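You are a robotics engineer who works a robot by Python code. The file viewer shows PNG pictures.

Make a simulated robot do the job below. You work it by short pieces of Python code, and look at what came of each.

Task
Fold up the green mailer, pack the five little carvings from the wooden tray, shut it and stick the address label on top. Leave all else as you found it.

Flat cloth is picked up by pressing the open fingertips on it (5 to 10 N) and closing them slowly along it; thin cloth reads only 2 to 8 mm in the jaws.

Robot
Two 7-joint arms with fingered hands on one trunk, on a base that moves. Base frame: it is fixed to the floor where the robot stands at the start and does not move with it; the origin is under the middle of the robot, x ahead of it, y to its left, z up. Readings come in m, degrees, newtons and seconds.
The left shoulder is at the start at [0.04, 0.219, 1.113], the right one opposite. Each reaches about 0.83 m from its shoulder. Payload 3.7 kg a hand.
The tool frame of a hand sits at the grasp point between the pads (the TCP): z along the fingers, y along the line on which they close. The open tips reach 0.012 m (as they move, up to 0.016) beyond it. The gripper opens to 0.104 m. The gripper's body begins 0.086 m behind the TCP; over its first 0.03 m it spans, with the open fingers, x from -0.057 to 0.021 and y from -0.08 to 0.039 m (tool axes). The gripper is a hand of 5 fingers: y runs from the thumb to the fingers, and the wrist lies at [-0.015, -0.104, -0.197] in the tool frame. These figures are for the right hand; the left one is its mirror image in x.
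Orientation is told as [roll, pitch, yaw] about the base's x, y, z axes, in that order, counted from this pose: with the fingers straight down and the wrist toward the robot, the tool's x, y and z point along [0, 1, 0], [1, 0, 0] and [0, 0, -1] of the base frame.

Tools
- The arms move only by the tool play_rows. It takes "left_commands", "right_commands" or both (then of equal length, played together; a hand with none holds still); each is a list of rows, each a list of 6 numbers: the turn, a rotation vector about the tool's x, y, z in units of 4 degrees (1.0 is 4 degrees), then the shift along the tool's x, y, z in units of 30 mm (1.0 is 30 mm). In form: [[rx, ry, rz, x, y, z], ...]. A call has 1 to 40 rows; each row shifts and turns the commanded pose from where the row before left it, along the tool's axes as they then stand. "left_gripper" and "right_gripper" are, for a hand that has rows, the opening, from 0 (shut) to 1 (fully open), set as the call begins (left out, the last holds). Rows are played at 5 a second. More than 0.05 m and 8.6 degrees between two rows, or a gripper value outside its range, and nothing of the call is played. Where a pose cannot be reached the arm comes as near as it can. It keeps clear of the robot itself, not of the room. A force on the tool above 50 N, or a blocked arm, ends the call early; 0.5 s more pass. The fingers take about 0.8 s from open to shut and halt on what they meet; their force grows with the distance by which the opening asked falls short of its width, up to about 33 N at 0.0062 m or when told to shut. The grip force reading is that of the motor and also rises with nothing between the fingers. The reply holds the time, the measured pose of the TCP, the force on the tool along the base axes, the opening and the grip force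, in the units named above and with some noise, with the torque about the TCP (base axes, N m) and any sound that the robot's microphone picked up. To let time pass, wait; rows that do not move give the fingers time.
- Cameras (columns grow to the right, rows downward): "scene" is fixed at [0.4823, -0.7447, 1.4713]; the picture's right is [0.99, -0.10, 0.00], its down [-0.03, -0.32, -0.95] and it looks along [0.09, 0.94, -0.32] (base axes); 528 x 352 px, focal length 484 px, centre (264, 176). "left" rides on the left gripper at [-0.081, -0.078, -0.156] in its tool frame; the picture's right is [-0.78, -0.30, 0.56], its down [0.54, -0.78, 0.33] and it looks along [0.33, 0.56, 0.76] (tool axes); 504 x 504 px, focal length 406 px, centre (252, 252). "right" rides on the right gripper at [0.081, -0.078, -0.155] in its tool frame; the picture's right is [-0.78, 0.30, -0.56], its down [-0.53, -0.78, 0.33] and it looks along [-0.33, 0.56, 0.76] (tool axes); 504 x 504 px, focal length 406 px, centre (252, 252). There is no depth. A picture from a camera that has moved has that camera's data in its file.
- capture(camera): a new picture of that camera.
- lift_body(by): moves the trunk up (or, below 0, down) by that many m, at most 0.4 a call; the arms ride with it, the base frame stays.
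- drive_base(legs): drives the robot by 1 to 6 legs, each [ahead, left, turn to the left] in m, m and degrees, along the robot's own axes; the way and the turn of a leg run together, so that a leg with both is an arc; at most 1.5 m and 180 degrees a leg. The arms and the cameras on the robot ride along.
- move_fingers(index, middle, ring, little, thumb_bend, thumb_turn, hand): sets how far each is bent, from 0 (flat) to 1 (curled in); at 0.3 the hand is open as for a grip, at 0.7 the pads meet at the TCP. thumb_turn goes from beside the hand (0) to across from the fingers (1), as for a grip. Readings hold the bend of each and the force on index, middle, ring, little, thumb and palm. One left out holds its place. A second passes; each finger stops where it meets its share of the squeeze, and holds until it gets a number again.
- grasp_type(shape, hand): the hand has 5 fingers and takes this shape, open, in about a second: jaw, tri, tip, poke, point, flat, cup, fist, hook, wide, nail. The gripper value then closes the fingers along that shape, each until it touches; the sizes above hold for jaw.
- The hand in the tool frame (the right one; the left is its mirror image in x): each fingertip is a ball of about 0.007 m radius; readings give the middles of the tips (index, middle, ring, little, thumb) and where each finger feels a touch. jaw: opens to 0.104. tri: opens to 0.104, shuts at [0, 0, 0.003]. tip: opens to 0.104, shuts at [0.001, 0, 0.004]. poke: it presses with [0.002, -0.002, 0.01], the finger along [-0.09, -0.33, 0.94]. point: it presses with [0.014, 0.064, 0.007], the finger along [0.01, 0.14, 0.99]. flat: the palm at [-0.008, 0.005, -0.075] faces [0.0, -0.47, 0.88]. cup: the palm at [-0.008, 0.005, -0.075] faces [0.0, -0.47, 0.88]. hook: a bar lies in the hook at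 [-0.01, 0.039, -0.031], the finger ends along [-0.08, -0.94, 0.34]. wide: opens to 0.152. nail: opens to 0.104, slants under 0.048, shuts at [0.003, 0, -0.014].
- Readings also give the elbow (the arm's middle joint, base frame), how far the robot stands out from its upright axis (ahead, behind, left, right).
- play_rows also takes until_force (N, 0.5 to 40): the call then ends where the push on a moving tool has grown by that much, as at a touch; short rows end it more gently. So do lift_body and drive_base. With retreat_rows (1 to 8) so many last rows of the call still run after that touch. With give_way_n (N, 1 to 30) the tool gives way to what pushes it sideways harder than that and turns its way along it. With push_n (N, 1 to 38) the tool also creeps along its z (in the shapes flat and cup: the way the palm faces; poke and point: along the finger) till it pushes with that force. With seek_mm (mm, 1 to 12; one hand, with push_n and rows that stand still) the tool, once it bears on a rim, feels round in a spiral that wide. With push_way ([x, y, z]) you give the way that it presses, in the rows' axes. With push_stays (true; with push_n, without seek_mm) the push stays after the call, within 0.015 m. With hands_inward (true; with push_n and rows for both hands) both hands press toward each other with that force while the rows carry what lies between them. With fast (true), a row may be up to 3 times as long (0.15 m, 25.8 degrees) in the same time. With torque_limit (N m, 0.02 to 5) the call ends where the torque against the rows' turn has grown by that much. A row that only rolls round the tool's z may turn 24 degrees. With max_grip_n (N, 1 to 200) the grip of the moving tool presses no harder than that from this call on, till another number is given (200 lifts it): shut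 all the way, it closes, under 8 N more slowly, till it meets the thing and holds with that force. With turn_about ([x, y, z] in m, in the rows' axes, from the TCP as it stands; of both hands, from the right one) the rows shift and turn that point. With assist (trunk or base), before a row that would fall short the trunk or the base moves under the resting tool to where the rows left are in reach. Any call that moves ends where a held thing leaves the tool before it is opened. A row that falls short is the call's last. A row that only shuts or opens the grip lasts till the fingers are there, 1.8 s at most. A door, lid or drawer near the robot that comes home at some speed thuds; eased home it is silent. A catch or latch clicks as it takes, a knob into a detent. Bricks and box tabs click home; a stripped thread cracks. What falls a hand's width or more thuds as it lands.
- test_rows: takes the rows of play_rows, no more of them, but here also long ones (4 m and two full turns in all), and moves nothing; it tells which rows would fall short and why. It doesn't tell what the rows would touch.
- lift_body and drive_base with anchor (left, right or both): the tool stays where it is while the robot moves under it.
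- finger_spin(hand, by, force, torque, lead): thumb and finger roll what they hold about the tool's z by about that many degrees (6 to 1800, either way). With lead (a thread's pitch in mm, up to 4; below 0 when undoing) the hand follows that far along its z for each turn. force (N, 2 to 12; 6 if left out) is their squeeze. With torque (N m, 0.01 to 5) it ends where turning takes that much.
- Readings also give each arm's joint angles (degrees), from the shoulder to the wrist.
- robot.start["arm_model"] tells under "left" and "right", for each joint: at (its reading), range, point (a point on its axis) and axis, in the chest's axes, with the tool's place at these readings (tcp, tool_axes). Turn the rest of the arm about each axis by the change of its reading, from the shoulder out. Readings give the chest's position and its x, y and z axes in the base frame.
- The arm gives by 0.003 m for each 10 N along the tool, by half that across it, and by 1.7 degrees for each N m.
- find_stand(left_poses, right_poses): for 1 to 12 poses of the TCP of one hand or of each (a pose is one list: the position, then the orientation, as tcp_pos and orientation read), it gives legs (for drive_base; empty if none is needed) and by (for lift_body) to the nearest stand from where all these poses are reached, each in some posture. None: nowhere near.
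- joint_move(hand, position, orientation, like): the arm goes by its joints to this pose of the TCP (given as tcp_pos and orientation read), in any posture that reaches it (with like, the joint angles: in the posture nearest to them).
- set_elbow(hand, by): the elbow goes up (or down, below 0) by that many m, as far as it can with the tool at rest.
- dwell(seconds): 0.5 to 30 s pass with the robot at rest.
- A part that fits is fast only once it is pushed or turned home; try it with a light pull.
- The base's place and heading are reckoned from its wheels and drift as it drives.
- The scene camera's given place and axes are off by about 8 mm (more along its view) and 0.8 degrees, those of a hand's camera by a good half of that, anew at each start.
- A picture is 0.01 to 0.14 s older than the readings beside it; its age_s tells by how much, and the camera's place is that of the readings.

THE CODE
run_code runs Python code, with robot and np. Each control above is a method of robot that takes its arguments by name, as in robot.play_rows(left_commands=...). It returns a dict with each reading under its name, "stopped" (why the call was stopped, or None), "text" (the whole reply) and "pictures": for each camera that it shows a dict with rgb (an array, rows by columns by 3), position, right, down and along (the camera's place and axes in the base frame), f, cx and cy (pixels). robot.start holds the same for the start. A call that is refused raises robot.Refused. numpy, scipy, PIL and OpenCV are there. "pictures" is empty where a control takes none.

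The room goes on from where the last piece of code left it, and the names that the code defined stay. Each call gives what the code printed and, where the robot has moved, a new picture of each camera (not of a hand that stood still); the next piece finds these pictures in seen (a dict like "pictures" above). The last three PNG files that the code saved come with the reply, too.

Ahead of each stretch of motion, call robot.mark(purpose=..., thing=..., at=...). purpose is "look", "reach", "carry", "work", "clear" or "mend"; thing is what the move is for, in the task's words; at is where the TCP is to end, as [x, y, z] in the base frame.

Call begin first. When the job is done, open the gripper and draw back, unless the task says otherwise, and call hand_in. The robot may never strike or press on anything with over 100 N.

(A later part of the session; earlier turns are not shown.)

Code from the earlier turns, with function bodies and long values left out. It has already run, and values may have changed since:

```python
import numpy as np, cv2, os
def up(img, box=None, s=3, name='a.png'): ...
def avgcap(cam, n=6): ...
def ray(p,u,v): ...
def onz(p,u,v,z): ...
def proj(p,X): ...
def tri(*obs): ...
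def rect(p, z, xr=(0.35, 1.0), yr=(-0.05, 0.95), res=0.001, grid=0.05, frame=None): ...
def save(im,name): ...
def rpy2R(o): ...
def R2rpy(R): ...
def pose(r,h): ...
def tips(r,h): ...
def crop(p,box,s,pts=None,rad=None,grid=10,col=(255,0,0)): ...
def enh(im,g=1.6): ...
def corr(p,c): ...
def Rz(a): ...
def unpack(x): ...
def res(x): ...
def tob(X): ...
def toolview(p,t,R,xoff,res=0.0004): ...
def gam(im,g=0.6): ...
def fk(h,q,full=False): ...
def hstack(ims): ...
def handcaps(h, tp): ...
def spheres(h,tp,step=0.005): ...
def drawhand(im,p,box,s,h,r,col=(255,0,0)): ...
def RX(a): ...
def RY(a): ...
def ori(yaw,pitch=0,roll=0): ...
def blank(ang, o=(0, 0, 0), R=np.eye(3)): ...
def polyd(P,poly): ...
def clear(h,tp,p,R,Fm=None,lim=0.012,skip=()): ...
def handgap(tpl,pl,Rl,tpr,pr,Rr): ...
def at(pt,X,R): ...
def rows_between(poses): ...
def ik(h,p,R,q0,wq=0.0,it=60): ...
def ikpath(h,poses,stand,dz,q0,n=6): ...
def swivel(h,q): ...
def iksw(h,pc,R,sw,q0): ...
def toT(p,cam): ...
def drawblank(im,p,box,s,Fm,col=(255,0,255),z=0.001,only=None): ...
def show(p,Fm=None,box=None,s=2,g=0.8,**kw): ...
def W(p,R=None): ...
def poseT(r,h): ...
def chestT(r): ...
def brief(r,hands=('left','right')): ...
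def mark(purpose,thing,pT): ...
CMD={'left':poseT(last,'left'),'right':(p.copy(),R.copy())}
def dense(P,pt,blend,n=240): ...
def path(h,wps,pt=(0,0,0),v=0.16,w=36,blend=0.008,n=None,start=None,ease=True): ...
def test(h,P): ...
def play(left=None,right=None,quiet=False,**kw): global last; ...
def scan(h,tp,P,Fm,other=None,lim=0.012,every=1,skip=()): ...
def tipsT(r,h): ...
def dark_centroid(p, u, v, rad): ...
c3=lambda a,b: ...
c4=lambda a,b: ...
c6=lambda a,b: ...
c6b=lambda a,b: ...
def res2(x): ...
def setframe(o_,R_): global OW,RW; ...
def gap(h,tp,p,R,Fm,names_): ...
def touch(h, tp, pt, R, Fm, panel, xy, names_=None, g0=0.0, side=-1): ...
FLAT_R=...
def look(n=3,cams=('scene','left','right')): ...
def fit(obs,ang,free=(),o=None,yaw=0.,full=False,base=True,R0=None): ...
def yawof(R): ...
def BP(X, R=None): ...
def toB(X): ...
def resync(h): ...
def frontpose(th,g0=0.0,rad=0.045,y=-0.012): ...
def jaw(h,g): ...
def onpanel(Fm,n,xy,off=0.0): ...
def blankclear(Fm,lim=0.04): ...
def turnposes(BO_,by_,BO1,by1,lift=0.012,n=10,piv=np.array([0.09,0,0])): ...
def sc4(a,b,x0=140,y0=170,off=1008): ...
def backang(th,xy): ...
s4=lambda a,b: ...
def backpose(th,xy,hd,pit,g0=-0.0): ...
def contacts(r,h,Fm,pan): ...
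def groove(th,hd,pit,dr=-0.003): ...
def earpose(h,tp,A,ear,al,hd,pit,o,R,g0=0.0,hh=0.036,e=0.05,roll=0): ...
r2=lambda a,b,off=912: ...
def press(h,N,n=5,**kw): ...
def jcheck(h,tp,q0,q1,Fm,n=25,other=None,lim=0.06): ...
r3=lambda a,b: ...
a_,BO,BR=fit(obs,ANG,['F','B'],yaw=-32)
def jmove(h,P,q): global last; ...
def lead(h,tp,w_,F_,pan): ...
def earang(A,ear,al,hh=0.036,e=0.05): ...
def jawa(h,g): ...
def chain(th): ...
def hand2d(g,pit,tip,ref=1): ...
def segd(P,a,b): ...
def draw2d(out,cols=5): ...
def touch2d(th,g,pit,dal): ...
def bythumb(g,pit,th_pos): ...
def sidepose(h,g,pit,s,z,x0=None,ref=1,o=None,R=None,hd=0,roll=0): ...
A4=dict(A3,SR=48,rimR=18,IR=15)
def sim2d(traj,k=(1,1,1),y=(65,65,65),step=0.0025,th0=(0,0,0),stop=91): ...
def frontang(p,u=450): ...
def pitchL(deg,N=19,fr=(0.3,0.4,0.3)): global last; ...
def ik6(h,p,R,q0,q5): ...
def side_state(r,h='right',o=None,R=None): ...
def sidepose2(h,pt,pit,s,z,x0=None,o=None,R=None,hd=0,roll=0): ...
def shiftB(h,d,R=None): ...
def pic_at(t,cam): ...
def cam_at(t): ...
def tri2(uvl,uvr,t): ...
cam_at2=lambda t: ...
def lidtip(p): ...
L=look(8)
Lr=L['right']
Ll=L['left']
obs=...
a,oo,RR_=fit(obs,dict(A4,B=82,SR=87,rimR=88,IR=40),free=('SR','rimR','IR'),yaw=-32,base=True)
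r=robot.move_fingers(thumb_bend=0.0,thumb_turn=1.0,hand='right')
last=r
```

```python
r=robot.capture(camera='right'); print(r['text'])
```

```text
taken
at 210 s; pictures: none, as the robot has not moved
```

```python
r=robot.dwell(seconds=0.5); last=r; brief(r); print(r['right_fingertips'],r['right_bend'])
```

```text
t 210.8 stopped: None
  left T [-0.0541  0.0942  0.0278] [  0.   16.1 -33.3] F [ 0.7 -2.  18.2] w 0.0614 gf 9.8 ff [0.0, 18.7, 0.0, 0.0, 0.7, 0.1] q [56, 42, -57, 84, 64, -74, 0] elb [-0.34  0.28  0.23]
  right T [-0.1027 -0.0723  0.0681] [ -1.2 -28.1  58.6] F [ 2.7  7.1 29.1] w 0.0787 gf 14.9 ff [16.8, 0.0, 12.9, 0.1, 0.1, 0.1] q [97, 20, -132, 102, 146, 25, -46] elb [-0.24 -0.45  0.38]
  > left_mean force: [0.81, -1.54, 18.84]
  > left_touch: [-, [0.0088, 0.0616, 0.0102], -, -, [-0.0057, -0.0113, -0.0009]]
  > right_mean force: [1.31, 8.32, 28.84]
  > right_touch: [[0.0125, 0.0185, 0.0091], -, [-0.0328, 0.0137, 0.0035], -, -]
[[0.0103, 0.0201, 0.0025], [-0.0108, 0.0249, 0.0054], [-0.0282, 0.0171, -0.003], [-0.0439, 0.0343, -0.0115], [0.0014, -0.073, -0.0041]] [0.61, 0.56, 0.65, 0.51, 0.14, 0.96]
at 211 s; pictures: scene
```

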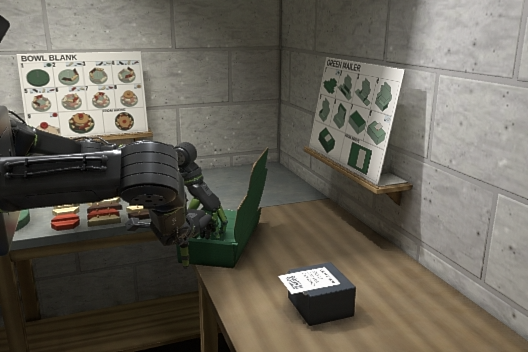

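```python
def Bp(x,s,z,sg=1,o=None,R=None):
    o=BO if o is None else o; R=BR if R is None else R
    return o+[0,0,0.001]+R@np.array([x,-sg*(0.117-s),z])
def tipsB(r,h,sg=1,o=None,R=None):
    o=BO if o is None else o; R=BR if R is None else R
    X=(tipsT(r,h)-o-[0,0,0.001])@R; X[:,1]=0.117+sg*X[:,1]; return np.round(X*1000,1)
print(tipsB(last,'left'))
A5=dict(A4,B=82,SR=84.3,rimR=56,IR=65); F5=blank(A5,BO,BR)
tpL=np.array(last['left_fingertips']); tpR=np.array(last['right_fingertips']); iL=tpL[0].copy()
pl,Rl=poseT(last,'left'); print('rel',R2rpy(BR.T@Rl))
xi=-0.0105
def LP(x,s,z,pit,roll,hd=0): return at(iL,Bp(x,s,z),BR@ori(hd,pit,roll))
start=(pl-np.array([0,0,0.009]),Rl)
wl=[LP(-0.0115,0.140,0.036,6,-4),LP(-0.0105,0.085,0.066,-6,-16),LP(-0.0105,0.039,0.065,-7,-20)]
PL=path('left',wl,pt=iL,start=start,v=0.12)
for p,R in PL: print(np.round(((p+tpL[[0,1,4]]@R.T)-BO-[0,0,.001])@BR*1000+[0,117,0]).astype(int).tolist(),clear('left',tpL,p,R,F5,0.008),handgap(tpL,p,R,tpR,*poseT(last,'right')))
print(test('left',PL))
# right straddle
WIDE=np.array([[0.009,0.081,-0.012],[-0.011,0.087,-0.008],[-0.031,0.083,-0.013],[-0.048,0.070,-0.028],[0,-0.085,-0.013]])
WIDE2=WIDE.copy(); WIDE2[:3]=FLAT_R[:3]
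def strad(xc,s,z,tau=27,yaw=0,h='right',o=None,R=None):
    R=BR if R is None else R; sg=1 if h=='right' else -1
    return at(np.array([0,0,-0.013]),Bp(xc,s,z,sg,o,R),R@ori(yaw,0,sg*(90-tau)))
cp,cR=chestT(last)
A6=dict(A5,B=90,F=90,SR=82); F6=blank(A6,BO,BR)
for tau in (22,27,33):
    P=strad(0,0.008,0.046,tau); print(tau,np.round(((P[0]+WIDE@P[1].T)-BO-[0,0,.001])@BR*1000+[0,117,0]).astype(int).tolist(),clear('right',WIDE,*P,F6,0.012),handgap(tpL,*wl[-1],WIDE,*P))
    for sw in (20,35,50): print('  ',sw,[np.round(v,1) for v in iksw('right',cR.T@(P[0]-cp),cR.T@P[1],sw,np.array([30,20,-20,100,0,-20,0.]))])
```

```text
[[-15.1 149.9   8.6]
 [-13.  167.8   9.3]
 [-13.1 184.5  12.1]
 [ -9.7 198.9  30.5]
 [-87.3 152.1  30.7]]
rel [ 0.     16.1    -1.2186]
[[-15, 150, 0], [-13, 168, 0], [-87, 152, 22]] table:index -5 base:index -7 F:thumb -12 (100, 'cam', 'index')
[[-14, 148, 6], [-12, 166, 7], [-87, 150, 26]] table:index 1 base:index -1 F:thumb -10 (106, 'cam', 'index')
[[-13, 145, 19], [-11, 162, 20], [-87, 146, 34]] F:thumb -6 (111, 'index', 'middle')
[[-11, 136, 38], [-10, 154, 37], [-87, 137, 46]] F:thumb -3 (105, 'index', 'middle')
[[-11, 118, 48], [-10, 136, 47], [-87, 119, 51]] F:thumb -2 (90, 'index', 'middle')
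[[-11, 100, 58], [-9, 117, 55], [-86, 101, 55]] F:thumb -1 (72, 'index', 'middle')
[[-11, 80, 65], [-9, 98, 62], [-86, 81, 59]] F:thumb -2 (52, 'index', 'middle')
[[-11, 60, 65], [-8, 77, 61], [-86, 61, 58]] F:thumb -2 (32, 'index', 'middle')
[[-10, 46, 65], [-8, 63, 61], [-86, 47, 57]] F:thumb -2 IR:index 6 (18, 'index', 'middle')
[[-10, 39, 65], [-8, 56, 60], [-86, 40, 57]] F:thumb -2 IR:index 2 (12, 'index', 'middle')
every row is in reach
22 [[81, 12, 54], [87, 9, 34], [83, -4, 17], [70, -24, 7], [-85, 8, 46]] table:little 2 base:ring 12 F:thumb -6 B:index -7 lid:index 4 eFR:thumb -6 eBR:index -6 DR:index 3 SR:thumb -10 rimR:index -3 IR:index 2 (19, 'thumb', 'thumb')
   20 [array([ 15.9,   6.5, -47.8,  96.1, -29.9, -42.1, 124.3]), np.float64(0.0), np.float64(29.5)]
   35 [array([ 24.7,  12.9, -59.8,  96.1, -30.4, -48. , 138.4]), np.float64(0.0), np.float64(33.6)]
   50 [array([ 34.8,  17.2, -72.9,  96.1, -29. , -53.7, 151.3]), np.float64(0.0), np.float64(20.7)]
27 [[81, 13, 54], [87, 7, 34], [83, -6, 18], [70, -27, 10], [-85, 8, 46]] table:little 5 F:thumb -6 B:index -7 lid:index 3 eFR:thumb -6 eBR:index -6 DR:index 2 SR:thumb -9 rimR:index -6 IR:index 0 (19, 'thumb', 'thumb')
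   20 [array([ 17.2,   5.8, -47.8,  97.4, -25.3, -47.9, 117.3]), np.float64(0.0), np.float64(28.8)]
   35 [array([ 26. ,  12.2, -59.6,  97.4, -24.6, -52.8, 131.1]), np.float64(0.0), np.float64(35.2)]
   50 [array([ 36.2,  16.6, -72.5,  97.4, -22.6, -57.5, 144.1]), np.float64(0.0), np.float64(27.9)]
33 [[81, 14, 53], [87, 6, 34], [83, -9, 20], [70, -31, 14], [-85, 8, 46]] table:little 9 F:thumb -6 B:index -8 lid:index 2 eFR:thumb -6 eBR:index -8 DR:index -0 SR:thumb -10 rimR:index -8 IR:index -3 (19, 'thumb', 'thumb')
   20 [array([ 19. ,   4.6, -47.8,  98.2, -21.3, -54.9, 110.6]), np.float64(0.0), np.float64(27.6)]
   35 [array([ 27.8,  11. , -59.3,  98.2, -19.1, -59. , 123.8]), np.float64(0.0), np.float64(34.0)]
   50 [array([ 38. ,  15.5, -72. ,  98.2, -16. , -62.6, 136.6]), np.float64(0.0), np.float64(35.4)]
at 211 s; pictures: scene
```

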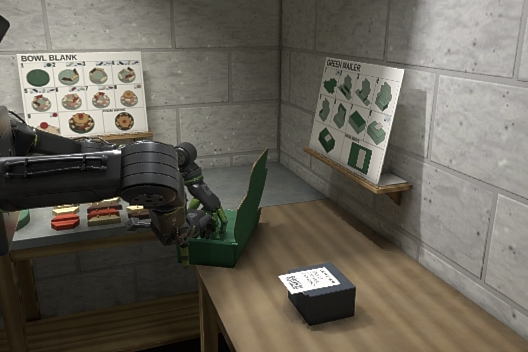

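```python
wl=[LP(-0.0125,0.142,0.036,7,-4),LP(-0.012,0.085,0.065,-7,-16),LP(-0.012,0.040,0.064,-8,-20)]
PL=path('left',wl,pt=iL,start=start,v=0.12)
mark('mend','green mailer: inner wall of the right side',wl[-1][0])
r=play(left=PL); print(tipsB(r,'left')); side_state(r)
```

```text
t 211.8 stopped: stopped in row 3 (left hand): the held thing left the tool; the commanded pose is now the measured one
  left T [-0.0565  0.0925  0.0271] [ -1.3  14.6 -33. ] F [-0.8  0.2  2. ] w 0.0607 gf 0.8 ff [0.0, 1.3, 0.2, 0.1, 0.2, 0.1] q [54, 44, -56, 86, 65, -73, 2] elb [-0.34  0.29  0.23]
  > left_touch: [-, [0.014, 0.0625, 0.0111], -, -, -]
  > right_touch: [[0.0104, 0.0097, 0.0084], -, [-0.0316, 0.004, 0.0005], -, -]
  > left joints allow a turn about the tool's z of: [80.0, -150.0]
  > stopped in row 3 (left hand): the held thing left the tool; the commanded pose is now the measured one
  off plan left [ 55.9  92.  -29.4] 29.3
[[-15.7 147.4   9.5]
 [-15.3 164.9   8.2]
 [-14.1 182.   12.3]
 [-11.4 196.9  30.4]
 [-88.7 148.5  30.8]]
   tips s,z [[4, 74], [17, 77], [-3, 80], [18, 97], [-77, 38]] F blank [-1.2  2.1  6.5]
at 212 s; pictures: scene, right
```

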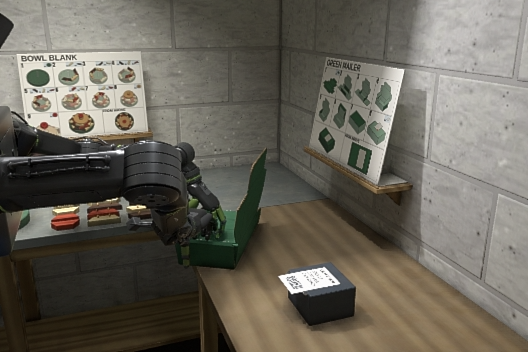

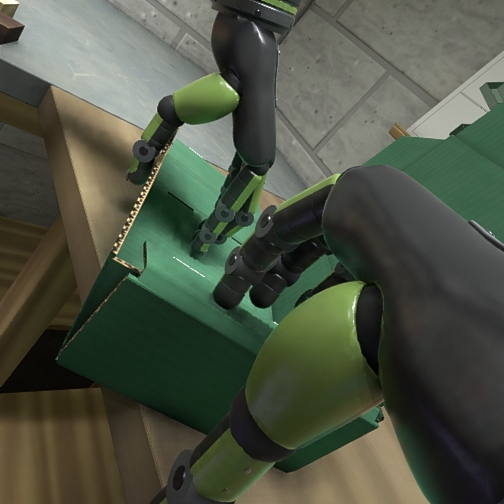

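```python
resync('right'); resync('left')
L=look(6)
brief(last); print(last['right_fingertips'],last['right_bend'],last['left_fingertips'],last['left_bend'])
save(hstack([show(L['left'],F5,None,2,0.7),show(L['right'],F5,None,2,0.7)])[:, :2000],'z1.png')
save(hstack([show(L['right'],None,(40,230,170,380),6,0.6),show(L['right'],None,(270,380,400,490),6,0.6)]),'z2.png')
print(lidtip(L['scene']))
```

```text
t 211.8 stopped: stopped in row 3 (left hand): the held thing left the tool; the commanded pose is now the measured one
  left T [-0.0565  0.0925  0.0271] [ -1.3  14.6 -33. ] F [-0.8  0.2  2. ] w 0.0607 gf 0.8 ff [0.0, 1.3, 0.2, 0.1, 0.2, 0.1] q [54, 44, -56, 86, 65, -73, 2] elb [-0.34  0.29  0.23]
  right T [-0.0987 -0.072   0.07  ] [ -1.4 -28.6  58.7] F [0.1 2.4 6.5] w 0.0744 gf 3.2 ff [5.0, 0.1, 1.3, 0.0, 0.0, 0.1] q [98, 20, -132, 103, 146, 25, -46] elb [-0.24 -0.46  0.39]
  > left_touch: [-, [0.014, 0.0625, 0.0111], -, -, -]
  > right_touch: [[0.0104, 0.0097, 0.0084], -, [-0.0316, 0.004, 0.0005], -, -]
  > left joints allow a turn about the tool's z of: [80.0, -150.0]
  > stopped in row 3 (left hand): the held thing left the tool; the commanded pose is now the measured one
[[0.0082, 0.0118, 0.0017], [-0.0108, 0.0249, 0.0054], [-0.0288, 0.0076, -0.0061], [-0.0439, 0.0343, -0.0115], [0.002, -0.0766, -0.0056]] [0.7, 0.56, 0.71, 0.51, 0.03, 0.94] [[-0.0065, 0.0586, 0.0031], [0.011, 0.059, 0.004], [0.0281, 0.0589, -0.0006], [0.0426, 0.0567, -0.0191], [-0.0066, -0.0175, 0.0009]] [0.3, 0.3, 0.3, 0.31, 0.6, 0.98]
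[264.5 154.4]
at 212 s; pictures: z1.png, z2.png
```

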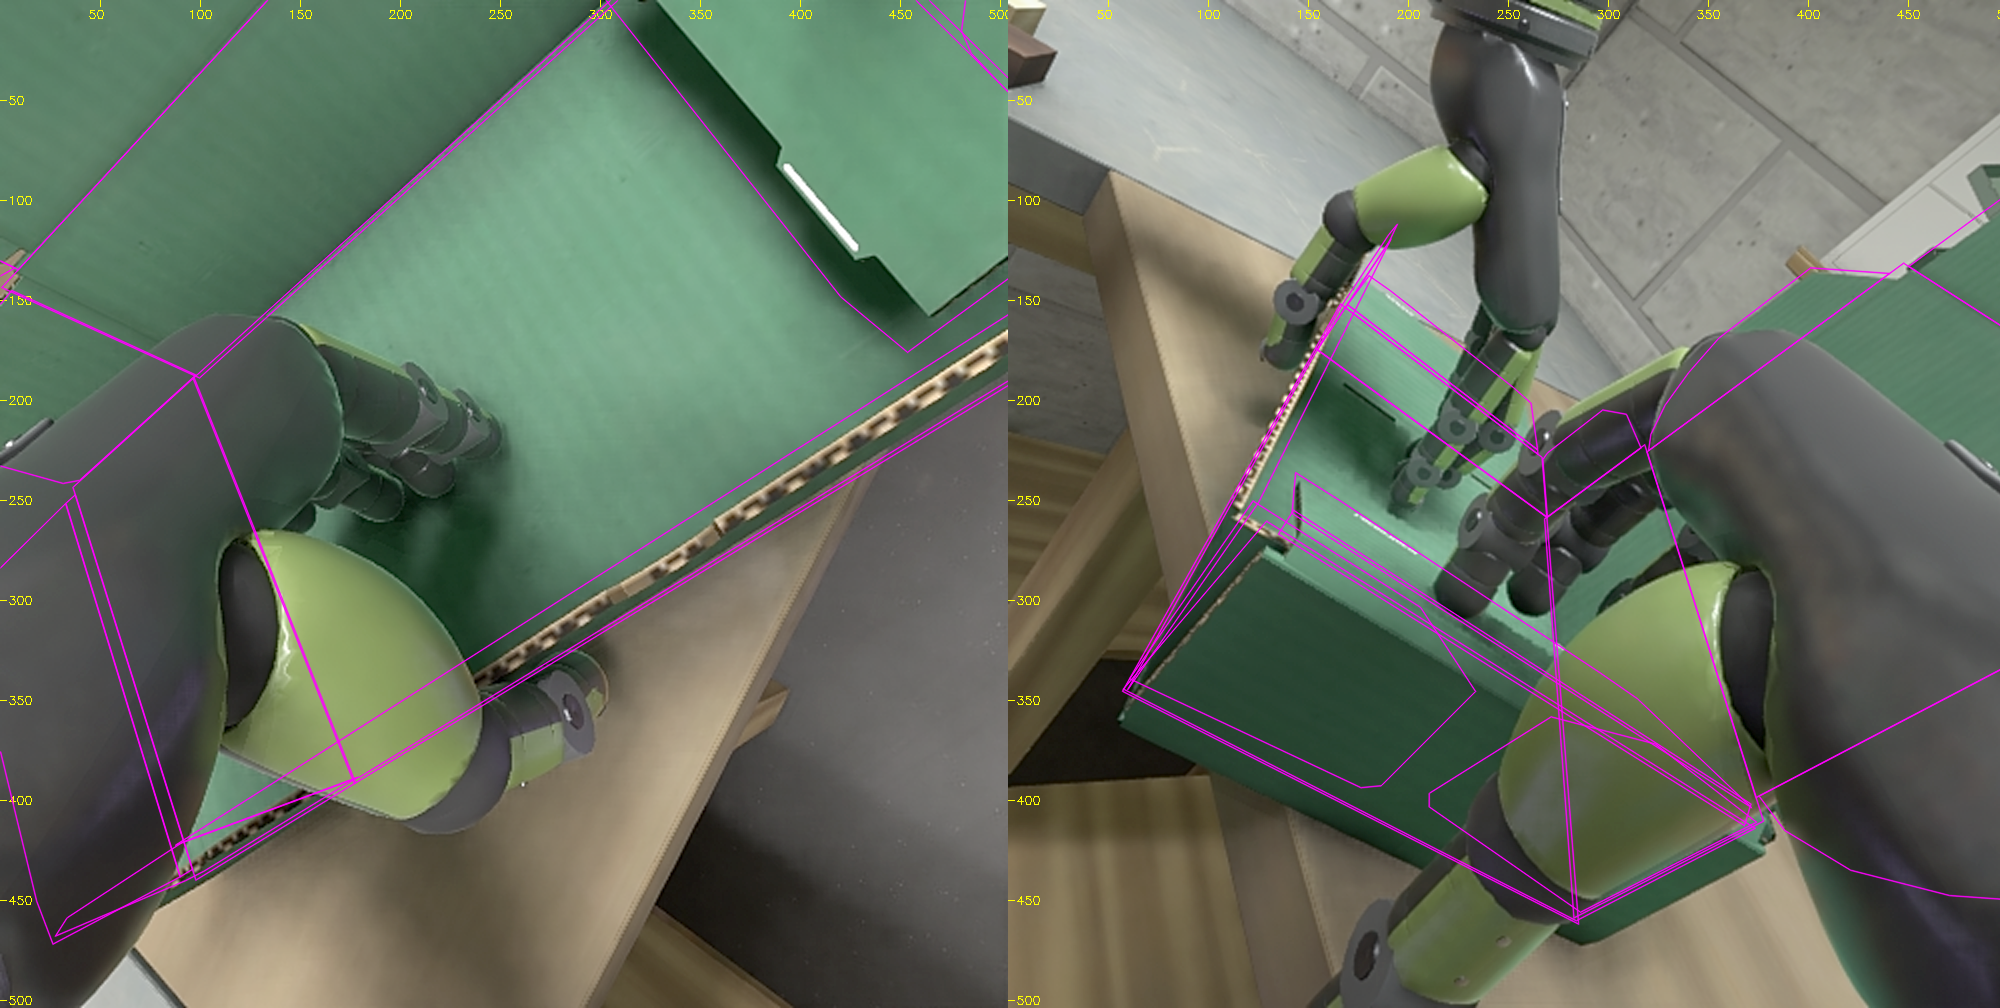

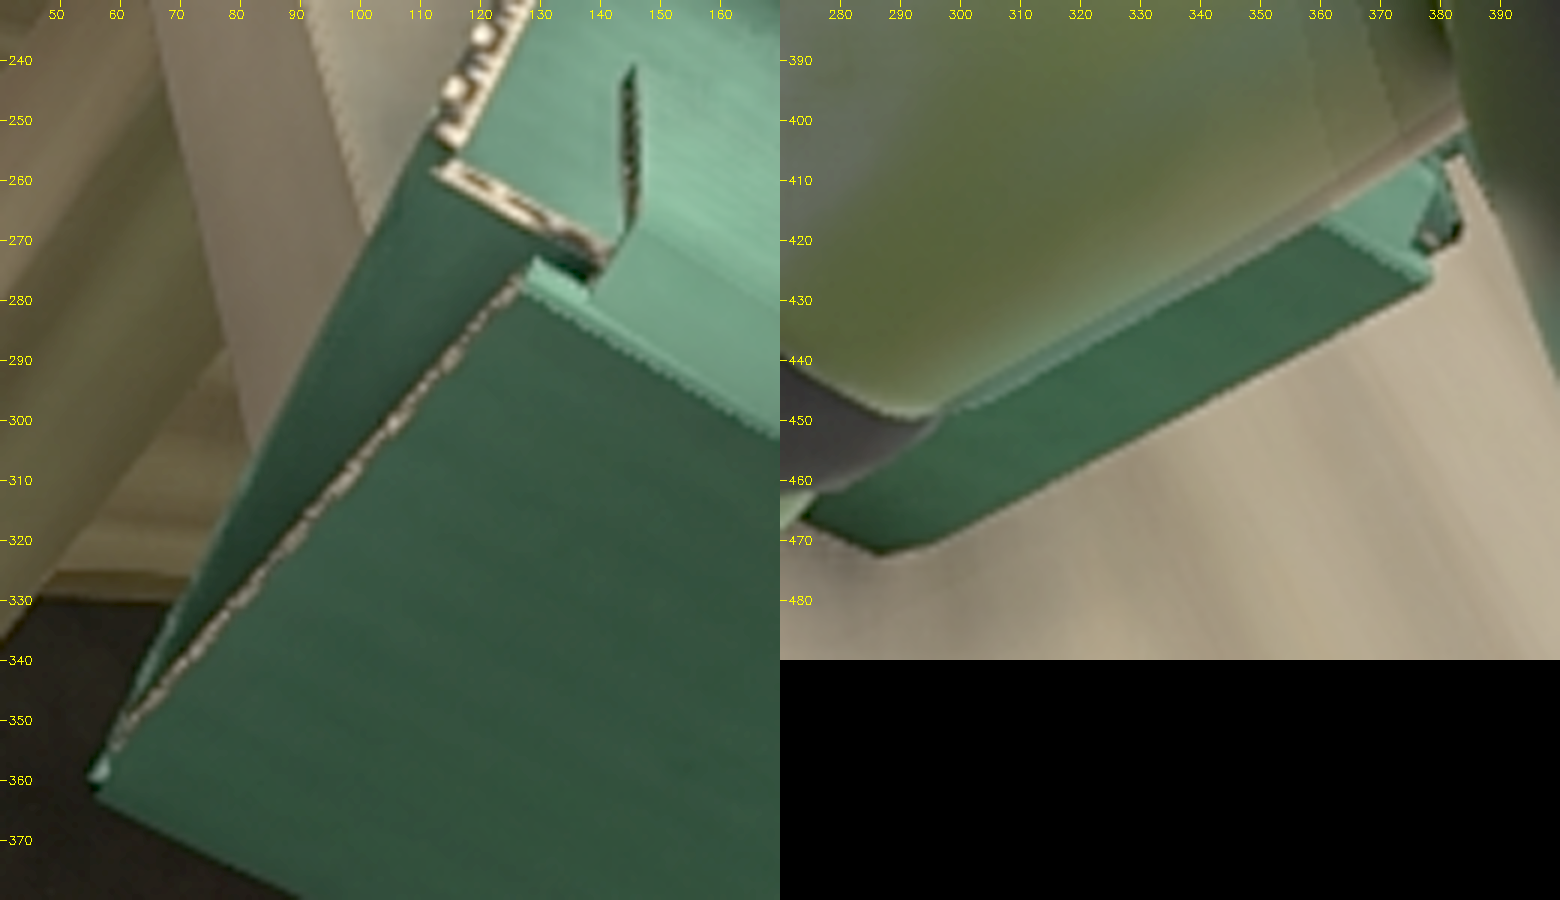

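```python
Lr=L['right']; Ll=L['left']
obs=[(Lr,'SR',(-0.076,-0.117,-0.001),(56.5,362)),(Lr,'SR',(0.076,-0.117,-0.001),(287,472)),(Lr,'SR',(-0.076,-0.1875,-0.001),(127.3,277.3)),(Lr,'SR',(0.076,-0.1875,-0.001),(378,427.5)),
     (Lr,'IR',(-0.0692,-0.26,-0.001),(145.3,240.5)),(Ll,'IR',(-0.0692,-0.26,-0.001),(466,157)),(Lr,'rimR',(-0.0725,-0.1935,-0.001),(145.6,268)),(Lr,'F',(-0.144,-0.1155,0),(114.5,253.5)),
     (Lr,'T',(0.29,0.102,0),(447,135)) ]
obs=obs[:-1]
A5,BO,BR=fit(obs,A5,free=('SR','rimR','IR','F'),yaw=-32,base=True)
F5=blank(A5,BO,BR)
save(hstack([show(L['left'],F5,None,2,0.7),show(L['right'],F5,None,2,0.7)])[:, :2000],'z1.png')
print(tipsB(last,'left'),tipsB(last,'right'))
```

```text
fit o [-0.0178  0.0176 -0.001 ] rpy [  0.    0.  -31.3] {'SR': 83.5, 'rimR': 51.8, 'IR': 69.5, 'F': 82.7} res [-0.8 -2.5  0.8 -0.3  1.6  0.1  2.1  0.8  1.5 -0.1  1.4  1.7  0.3 -0.5 -0.9  1.8]
[[-16.2 152.7   9.5]
 [-15.7 170.2   8.2]
 [-14.2 187.4  12.3]
 [-11.3 202.2  30.4]
 [-89.3 154.8  30.8]] [[-30.8   9.7  74. ]
 [-11.7  22.8  77.4]
 [  6.    1.9  79.6]
 [ 20.9  22.6  97.5]
 [-24.8 -71.5  38.2]]
at 212 s; pictures: z1.png
```

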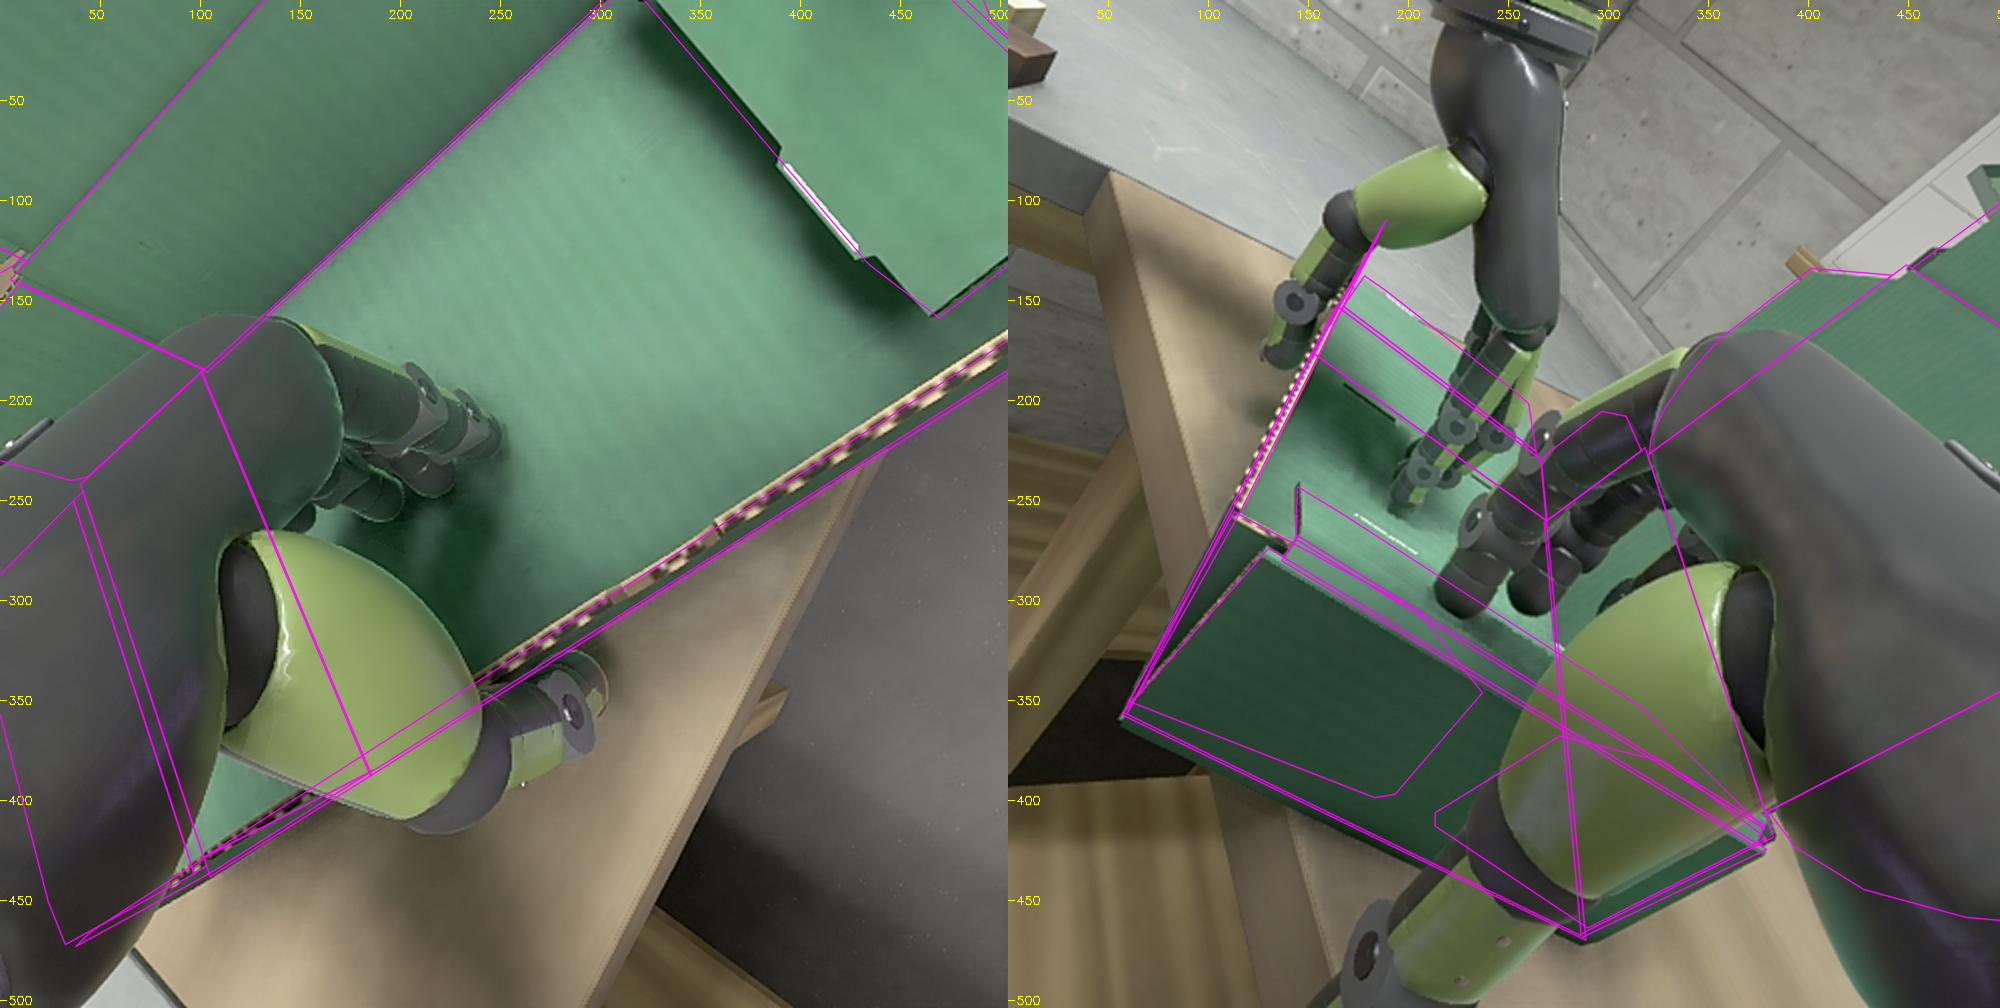

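```python
wl=[LP(-0.0175,0.140,0.036,5,-5),LP(-0.018,0.085,0.065,-7,-16),LP(-0.012,0.043,0.064,-8,-20)]
PL=path('left',wl,pt=iL,v=0.12)
tpR=np.array(last['right_fingertips'])
print(handgap(tpL,*PL[-1],tpR,*poseT(last,'right')))
mark('mend','green mailer: inner wall of the right side',wl[-1][0])
r=play(left=PL); print(tipsB(r,'left')); side_state(r)
```

```text
(10, 'index', 'middle')
t 214.4 stopped: None
  left T [-0.1129 -0.0024  0.0561] [-19.7  -7.5 -31.2] F [-1.5  1.3  0.6] w 0.0616 gf 0.7 ff [0.0, 0.0, 0.1, 0.0, 1.1, 0.0] q [37, 51, -46, 108, 70, -50, 14] elb [-0.41  0.32  0.2 ]
  > left_touch: [-, -, -, -, [-0.0052, -0.011, 0.002]]
  > right_touch: [[0.0117, 0.0092, 0.0068], -, [-0.0327, 0.0031, -0.0005], -, -]
  > left joints allow a turn about the tool's z of: [170.0, -150.0]
  off plan left [-0.5  0.7 -0.4] 0.6
[[-12.7  43.5  63.1]
 [-11.5  59.7  56.4]
 [-11.4  77.3  55. ]
 [-15.3  97.2  67.1]
 [-88.5  44.1  53. ]]
   tips s,z [[7, 74], [21, 78], [-1, 80], [21, 98], [-74, 40]] F blank [0.8 0.8 7. ]
at 214 s; pictures: scene, left
```

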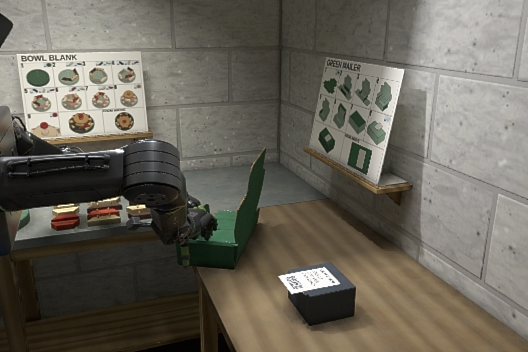

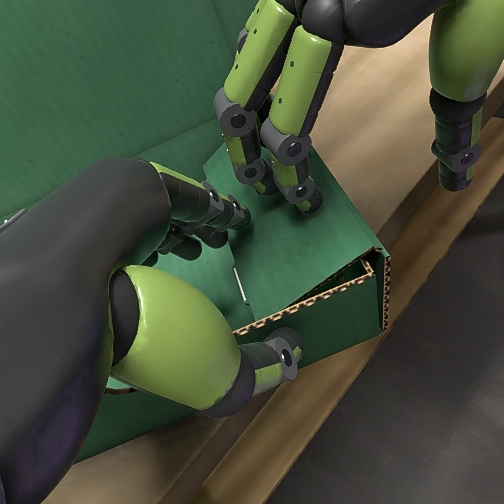

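```python
L=look(6)
Ll=L['left']
save(hstack([show(Ll,None,(325,220,405,300),12,0.6),show(Ll,F5,(200,130,420,370),4,0.7)]),'z1.png')
```

```text
at 214 s; pictures: z1.png
```

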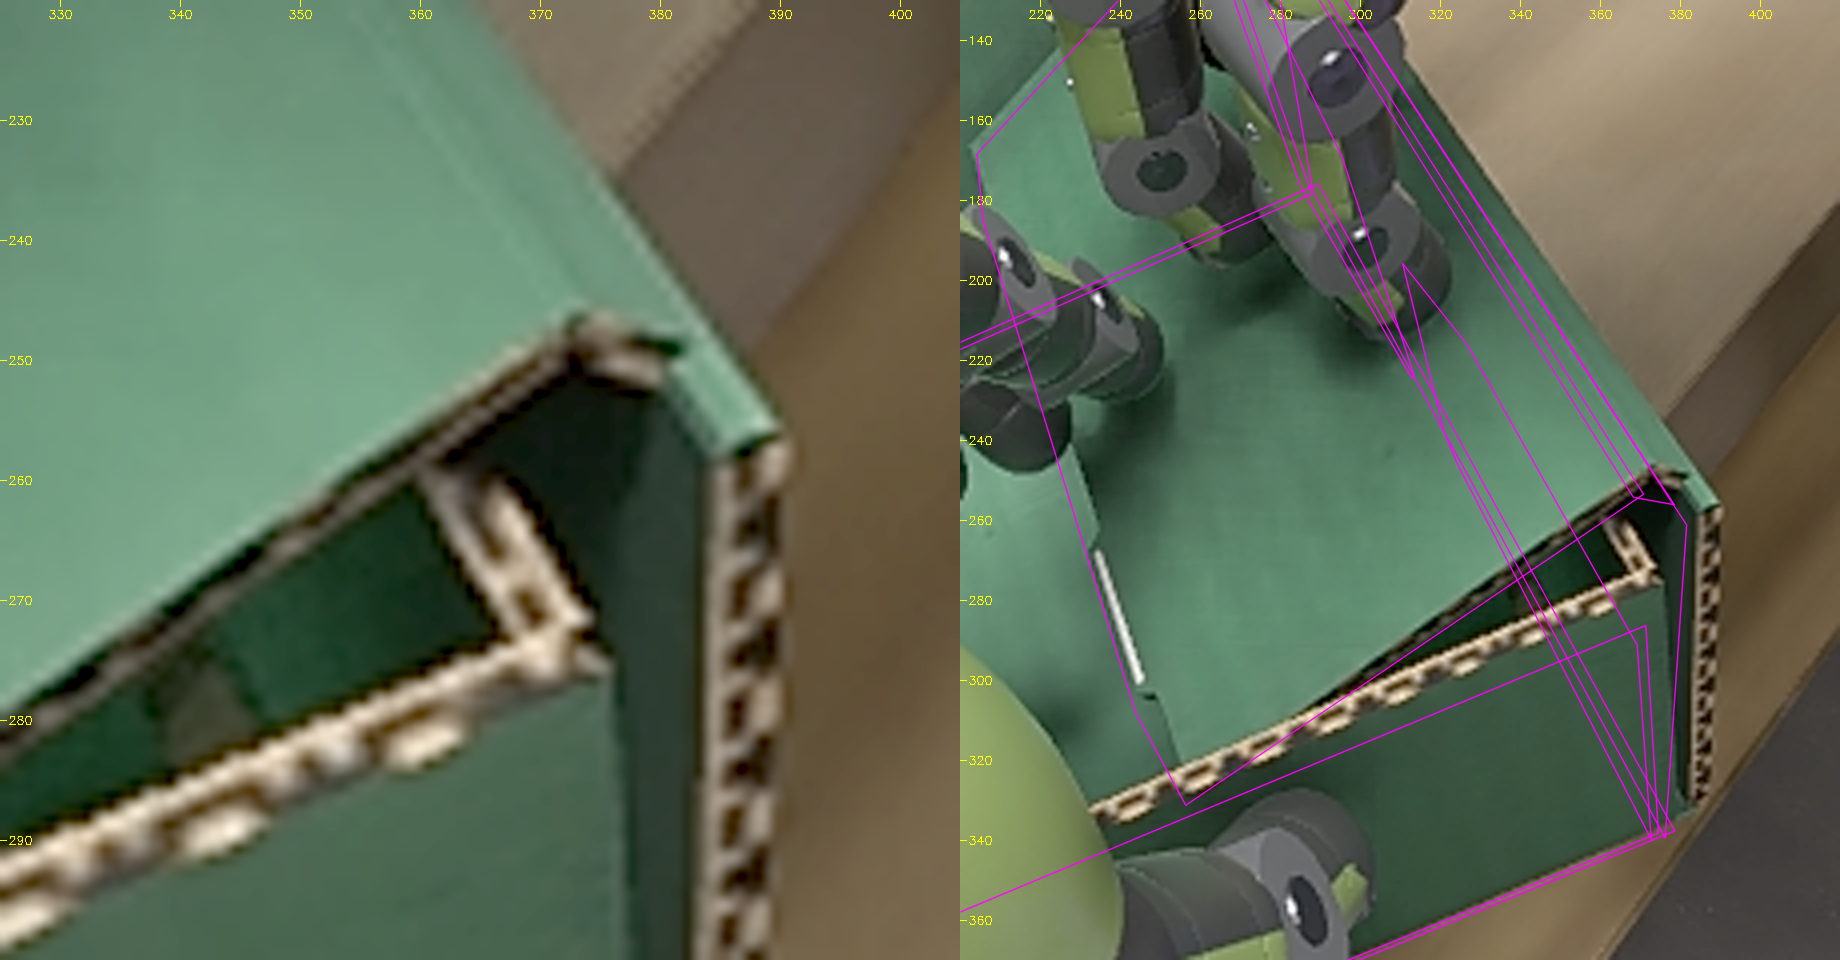

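```python
Lr=L['right']
save(hstack([show(Lr,None,(40,230,170,380),6,0.6),show(Lr,None,(270,380,400,490),6,0.6)]),'z2.png')
obs=[(Ll,'rimR',(-0.0725,-0.1875,0),(381.5,251)),(Ll,'rimR',(-0.0725,-0.1935,0),(373,248.5)),(Ll,'SR',(-0.076,-0.1875,0),(387.5,257.5)),(Ll,'SR',(-0.076,-0.117,0),(384.5,332)),
 (Ll,'F',(-0.144,-0.115,0),(372,274)),(Ll,'IR',(0.0692,-0.26,-0.001),(202.5,167)),(Ll,'IR',(-0.053,-0.26,-0.001),(249,304))]
a,oo,RR_=fit(obs,A5,free=('SR','rimR','IR','F'),yaw=-31.3,base=True)
print(yawof(RR_))
save(hstack([show(Ll,blank(a,oo,RR_),(325,220,405,300),12,0.6),show(Ll,blank(a,oo,RR_),(200,130,420,370),4,0.7)]),'z1.png')
```

```text
fit o [-0.0199  0.0159 -0.001 ] rpy [  0.    0.  -30.3] {'SR': 85.2, 'rimR': 47.6, 'IR': 72.8, 'F': 87.1} res [ 0.8 -0.1 -0.4  0.2 -1.1 -0.8 -0.9  2.7  1.2 -0.7 -0.1  0.7  0.2 -1.2]
-30.323888816230756
at 214 s; pictures: z2.png, z1.png
```

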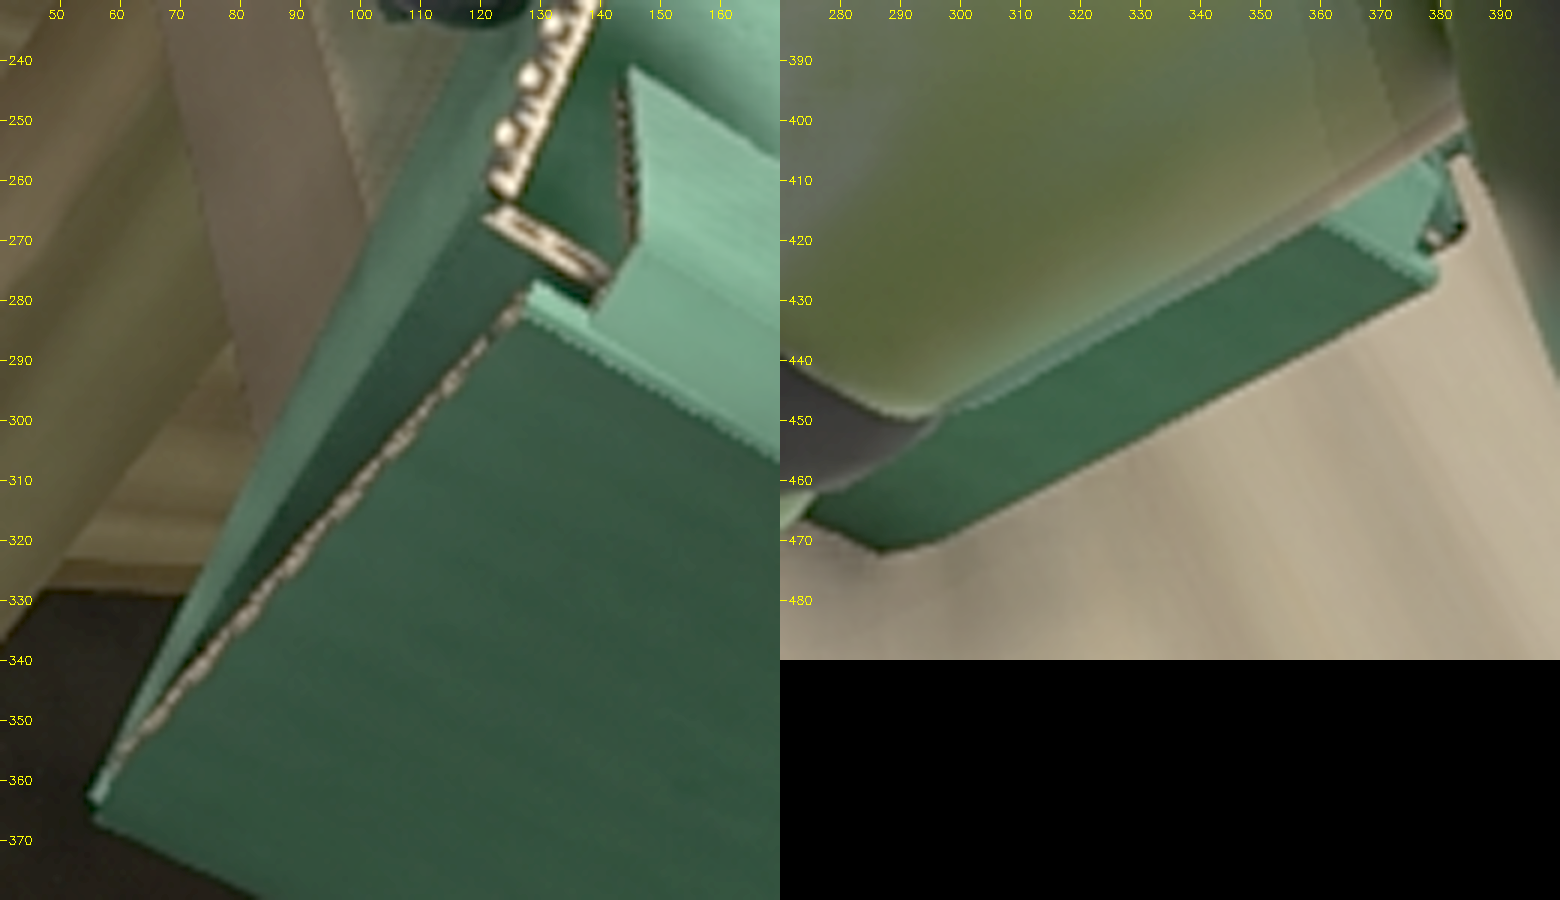

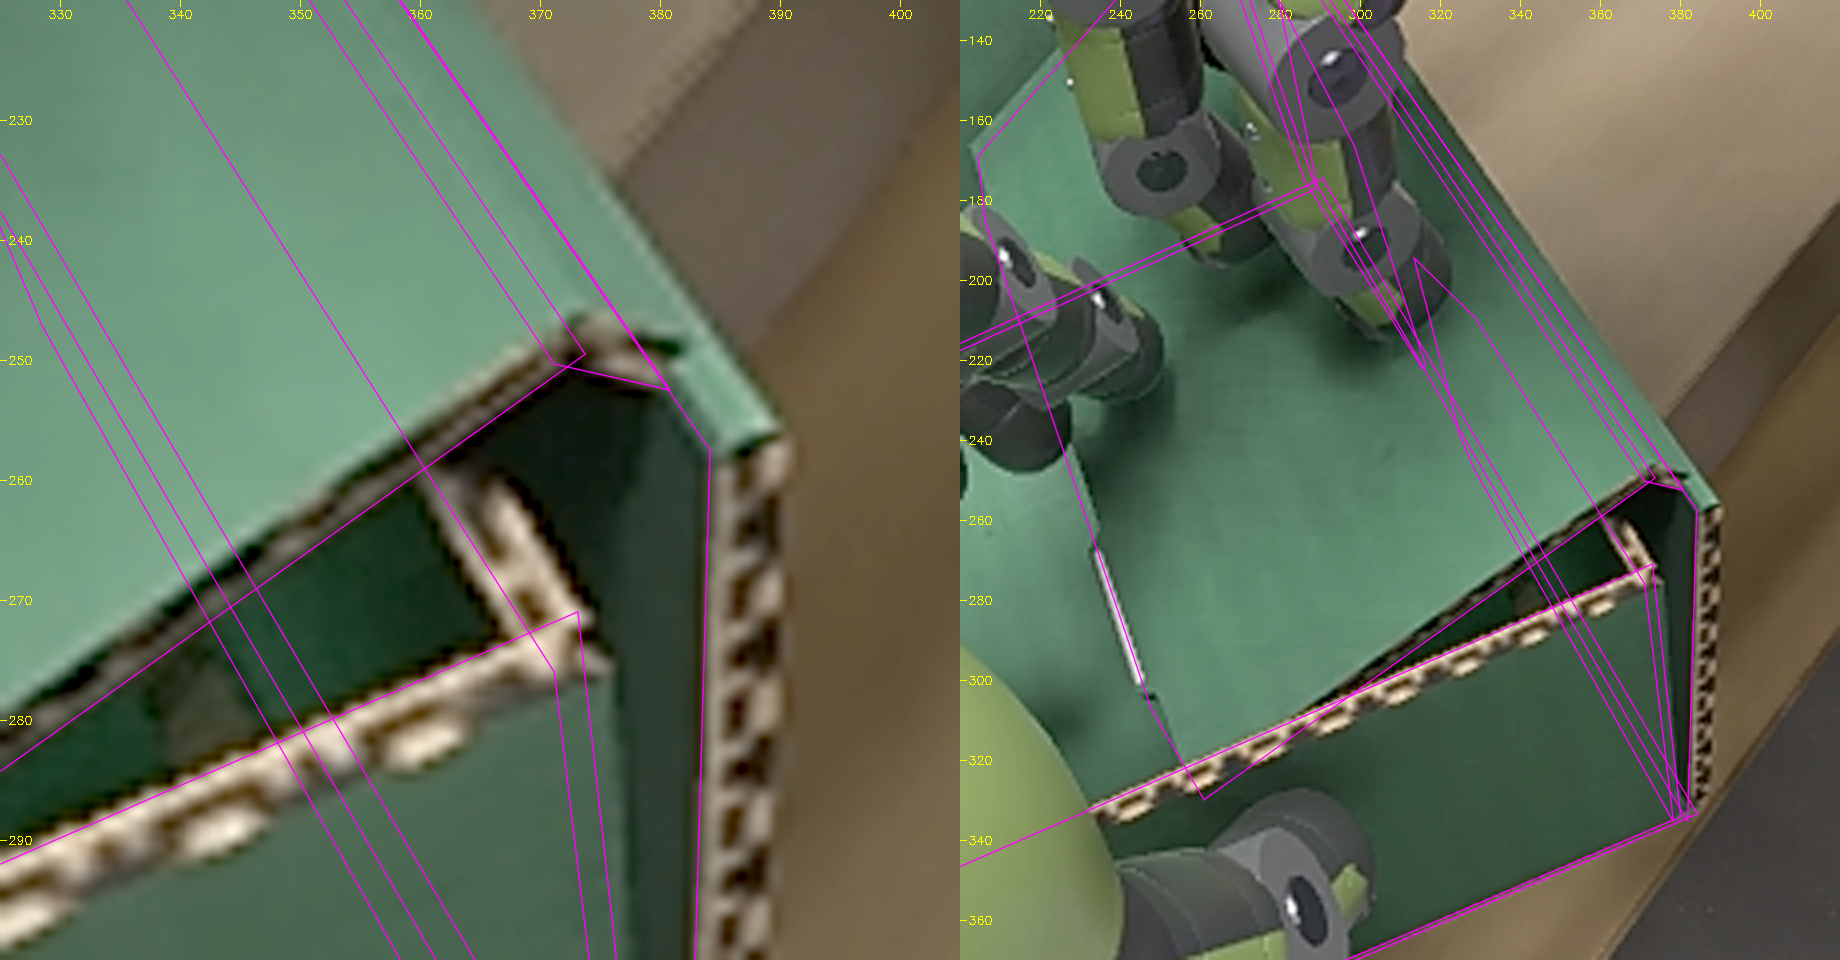

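```python
obs2=obs+[(Lr,'SR',(-0.076,-0.117,-0.001),(56,366)),(Lr,'SR',(0.076,-0.117,-0.001),(287,472)),(Lr,'SR',(-0.076,-0.1875,-0.001),(127,281)),(Lr,'SR',(0.076,-0.1875,-0.001),(378.5,427.5)),
     (Lr,'IR',(-0.0692,-0.26,-0.001),(145,241)),(Lr,'rimR',(-0.0725,-0.1935,-0.001),(145.8,271)),(Lr,'F',(-0.144,-0.1155,0),(123.3,261.5))]
A5,BO,BR=fit(obs2,A5,free=('SR','rimR','IR','F'),yaw=-30.5,base=True); F5=blank(dict(A5,F=83),BO,BR)
print(tipsB(last,'left'),tipsB(last,'right'))
tpL2=tpL.copy(); tpL2[0]=FLAT_R[0]*[-1,1,1]; tpL2[4]=[-0.002,-0.075,-0.005]; mL=tpL[1].copy()
def MP(x,s,z,pit,roll,hd=0): return at(mL,Bp(x,s,z),BR@ori(hd,pit,roll))
def tb(tp,P,sg=1,o=None,R=None):
    o=BO if o is None else o; R=BR if R is None else R
    X=((P[0]+tp@P[1].T)-o-[0,0,.001])@R; X[:,1]=0.117+sg*X[:,1]; return np.round(X*1000).astype(int).tolist()
tpR=np.array(last['right_fingertips']); PR=poseT(last,'right')
print('now',handgap(tpL2,*CMD['left'],tpR,*PR),clear('left',tpL2,*CMD['left'],F5))
for s_,z_,pit,roll in [(0.040,0.058,-15,-38),(0.043,0.056,-15,-32),(0.040,0.058,-12,-42)]:
    P=MP(-0.008,s_,z_,pit,roll); print(tb(tpL2,P),clear('left',tpL2,*P,F5),handgap(tpL2,*P,tpR,*PR),handgap(tpL2,*P,WIDE,*strad(0,0.008,0.046,27)),test('left',path('left',[P])))
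F7=blank(dict(A5,F=90,B=90,SR=90,rimR=90,IR=90),BO,BR)
P=MP(-0.008,0.0135,0.034,-20,-14); print(tb(tpL2,P),clear('left',tpL2,*P,F7),handgap(tpL2,*P,WIDE,*strad(0,0.008,0.046,27)),test('left',path('left',[P])))
```

```text
fit o [-0.0195  0.0155 -0.001 ] rpy [  0.    0.  -30.6] {'SR': 84.5, 'rimR': 55.3, 'IR': 65.3, 'F': 86.5} res [ 2.2 -0.5 -0.   1.   0.2 -1.1 -1.3  2.9  1.5  1.   0.5  0.3 -0.1 -1.4 -0.9 -2.6  1.1 -0.4  2.6 -1.1  1.4 -1.   0.5  0.4  0.4 -1.3 -0.2  3.2]
[[-13.1  46.3  63.1]
 [-11.7  62.5  56.4]
 [-11.4  80.1  55. ]
 [-15.1 100.   67.1]
 [-88.9  47.8  53. ]] [[-32.9  10.2  74.1]
 [-13.5  23.7  77.6]
 [  2.9   1.7  79.8]
 [ 19.2  23.2  97.6]
 [-26.6 -70.8  40.1]]
now (12, 'index', 'little') IR:middle 7
[[18, 38, 101], [-8, 40, 58], [-7, 55, 50], [-11, 78, 55], [-142, 34, 36]] IR:ring -5 (1, 'index', 'little') (47, 'thumb', 'thumb') every row is in reach
[[18, 37, 98], [-8, 43, 56], [-7, 58, 49], [-12, 81, 56], [-142, 35, 34]] IR:middle -4 (0, 'index', 'little') (47, 'thumb', 'thumb') every row is in reach
[[20, 40, 100], [-8, 40, 58], [-7, 54, 49], [-10, 77, 52], [-143, 35, 44]] IR:ring -6 (3, 'index', 'little') (48, 'thumb', 'thumb') every row is in reach
[[15, -3, 75], [-8, 14, 34], [-9, 30, 32], [-16, 49, 45], [-138, 2, -3]] F:little 5 eFR:middle 4 eBR:middle 9 SR:index -2 rimR:index -2 IR:middle -0 (28, 'thumb', 'thumb') every row is in reach
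at 214 s; pictures: scene
```

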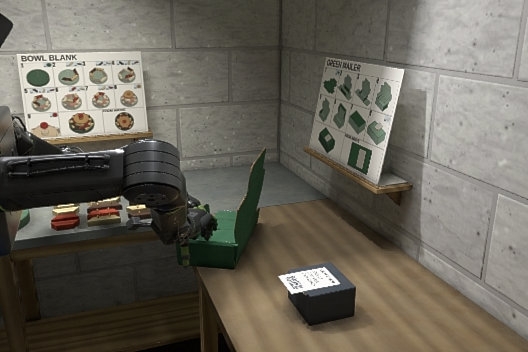

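```python
tpL2[2]=[0.030,0.080,-0.009]
for x_,s_,z_,pit,roll,hd in [(0.006,0.042,0.056,-15,-36,0),(0.008,0.042,0.056,-18,-36,0),(0.0,0.042,0.056,-15,-36,8),(0.004,0.043,0.055,-16,-36,6)]:
    P=MP(x_,s_,z_,pit,roll,hd); PP=path('left',[P],pt=mL); print(tb(tpL2,P),clear('left',tpL2,*P,F5),[handgap(tpL2,*Q,tpR,*PR)[0] for Q in PP],test('left',PP))
```

```text
[[32, 38, 99], [6, 42, 56], [26, 63, 59], [3, 80, 54], [-128, 35, 34]] IR:middle -5 [12, 11, 9, 7, 6, 6] every row is in reach
[[31, 38, 100], [8, 42, 56], [28, 63, 60], [5, 80, 54], [-125, 35, 27]] IR:middle -5 [12, 11, 9, 7, 6, 6] every row is in reach
[[26, 42, 99], [0, 42, 56], [17, 66, 59], [-8, 79, 54], [-132, 17, 34]] IR:middle -5 [12, 12, 10, 8, 7, 6] every row is in reach
[[29, 42, 98], [4, 43, 55], [21, 66, 58], [-3, 80, 53], [-128, 22, 31]] IR:middle -5 [12, 12, 10, 8, 8, 7] every row is in reach
at 214 s; pictures: scene
```

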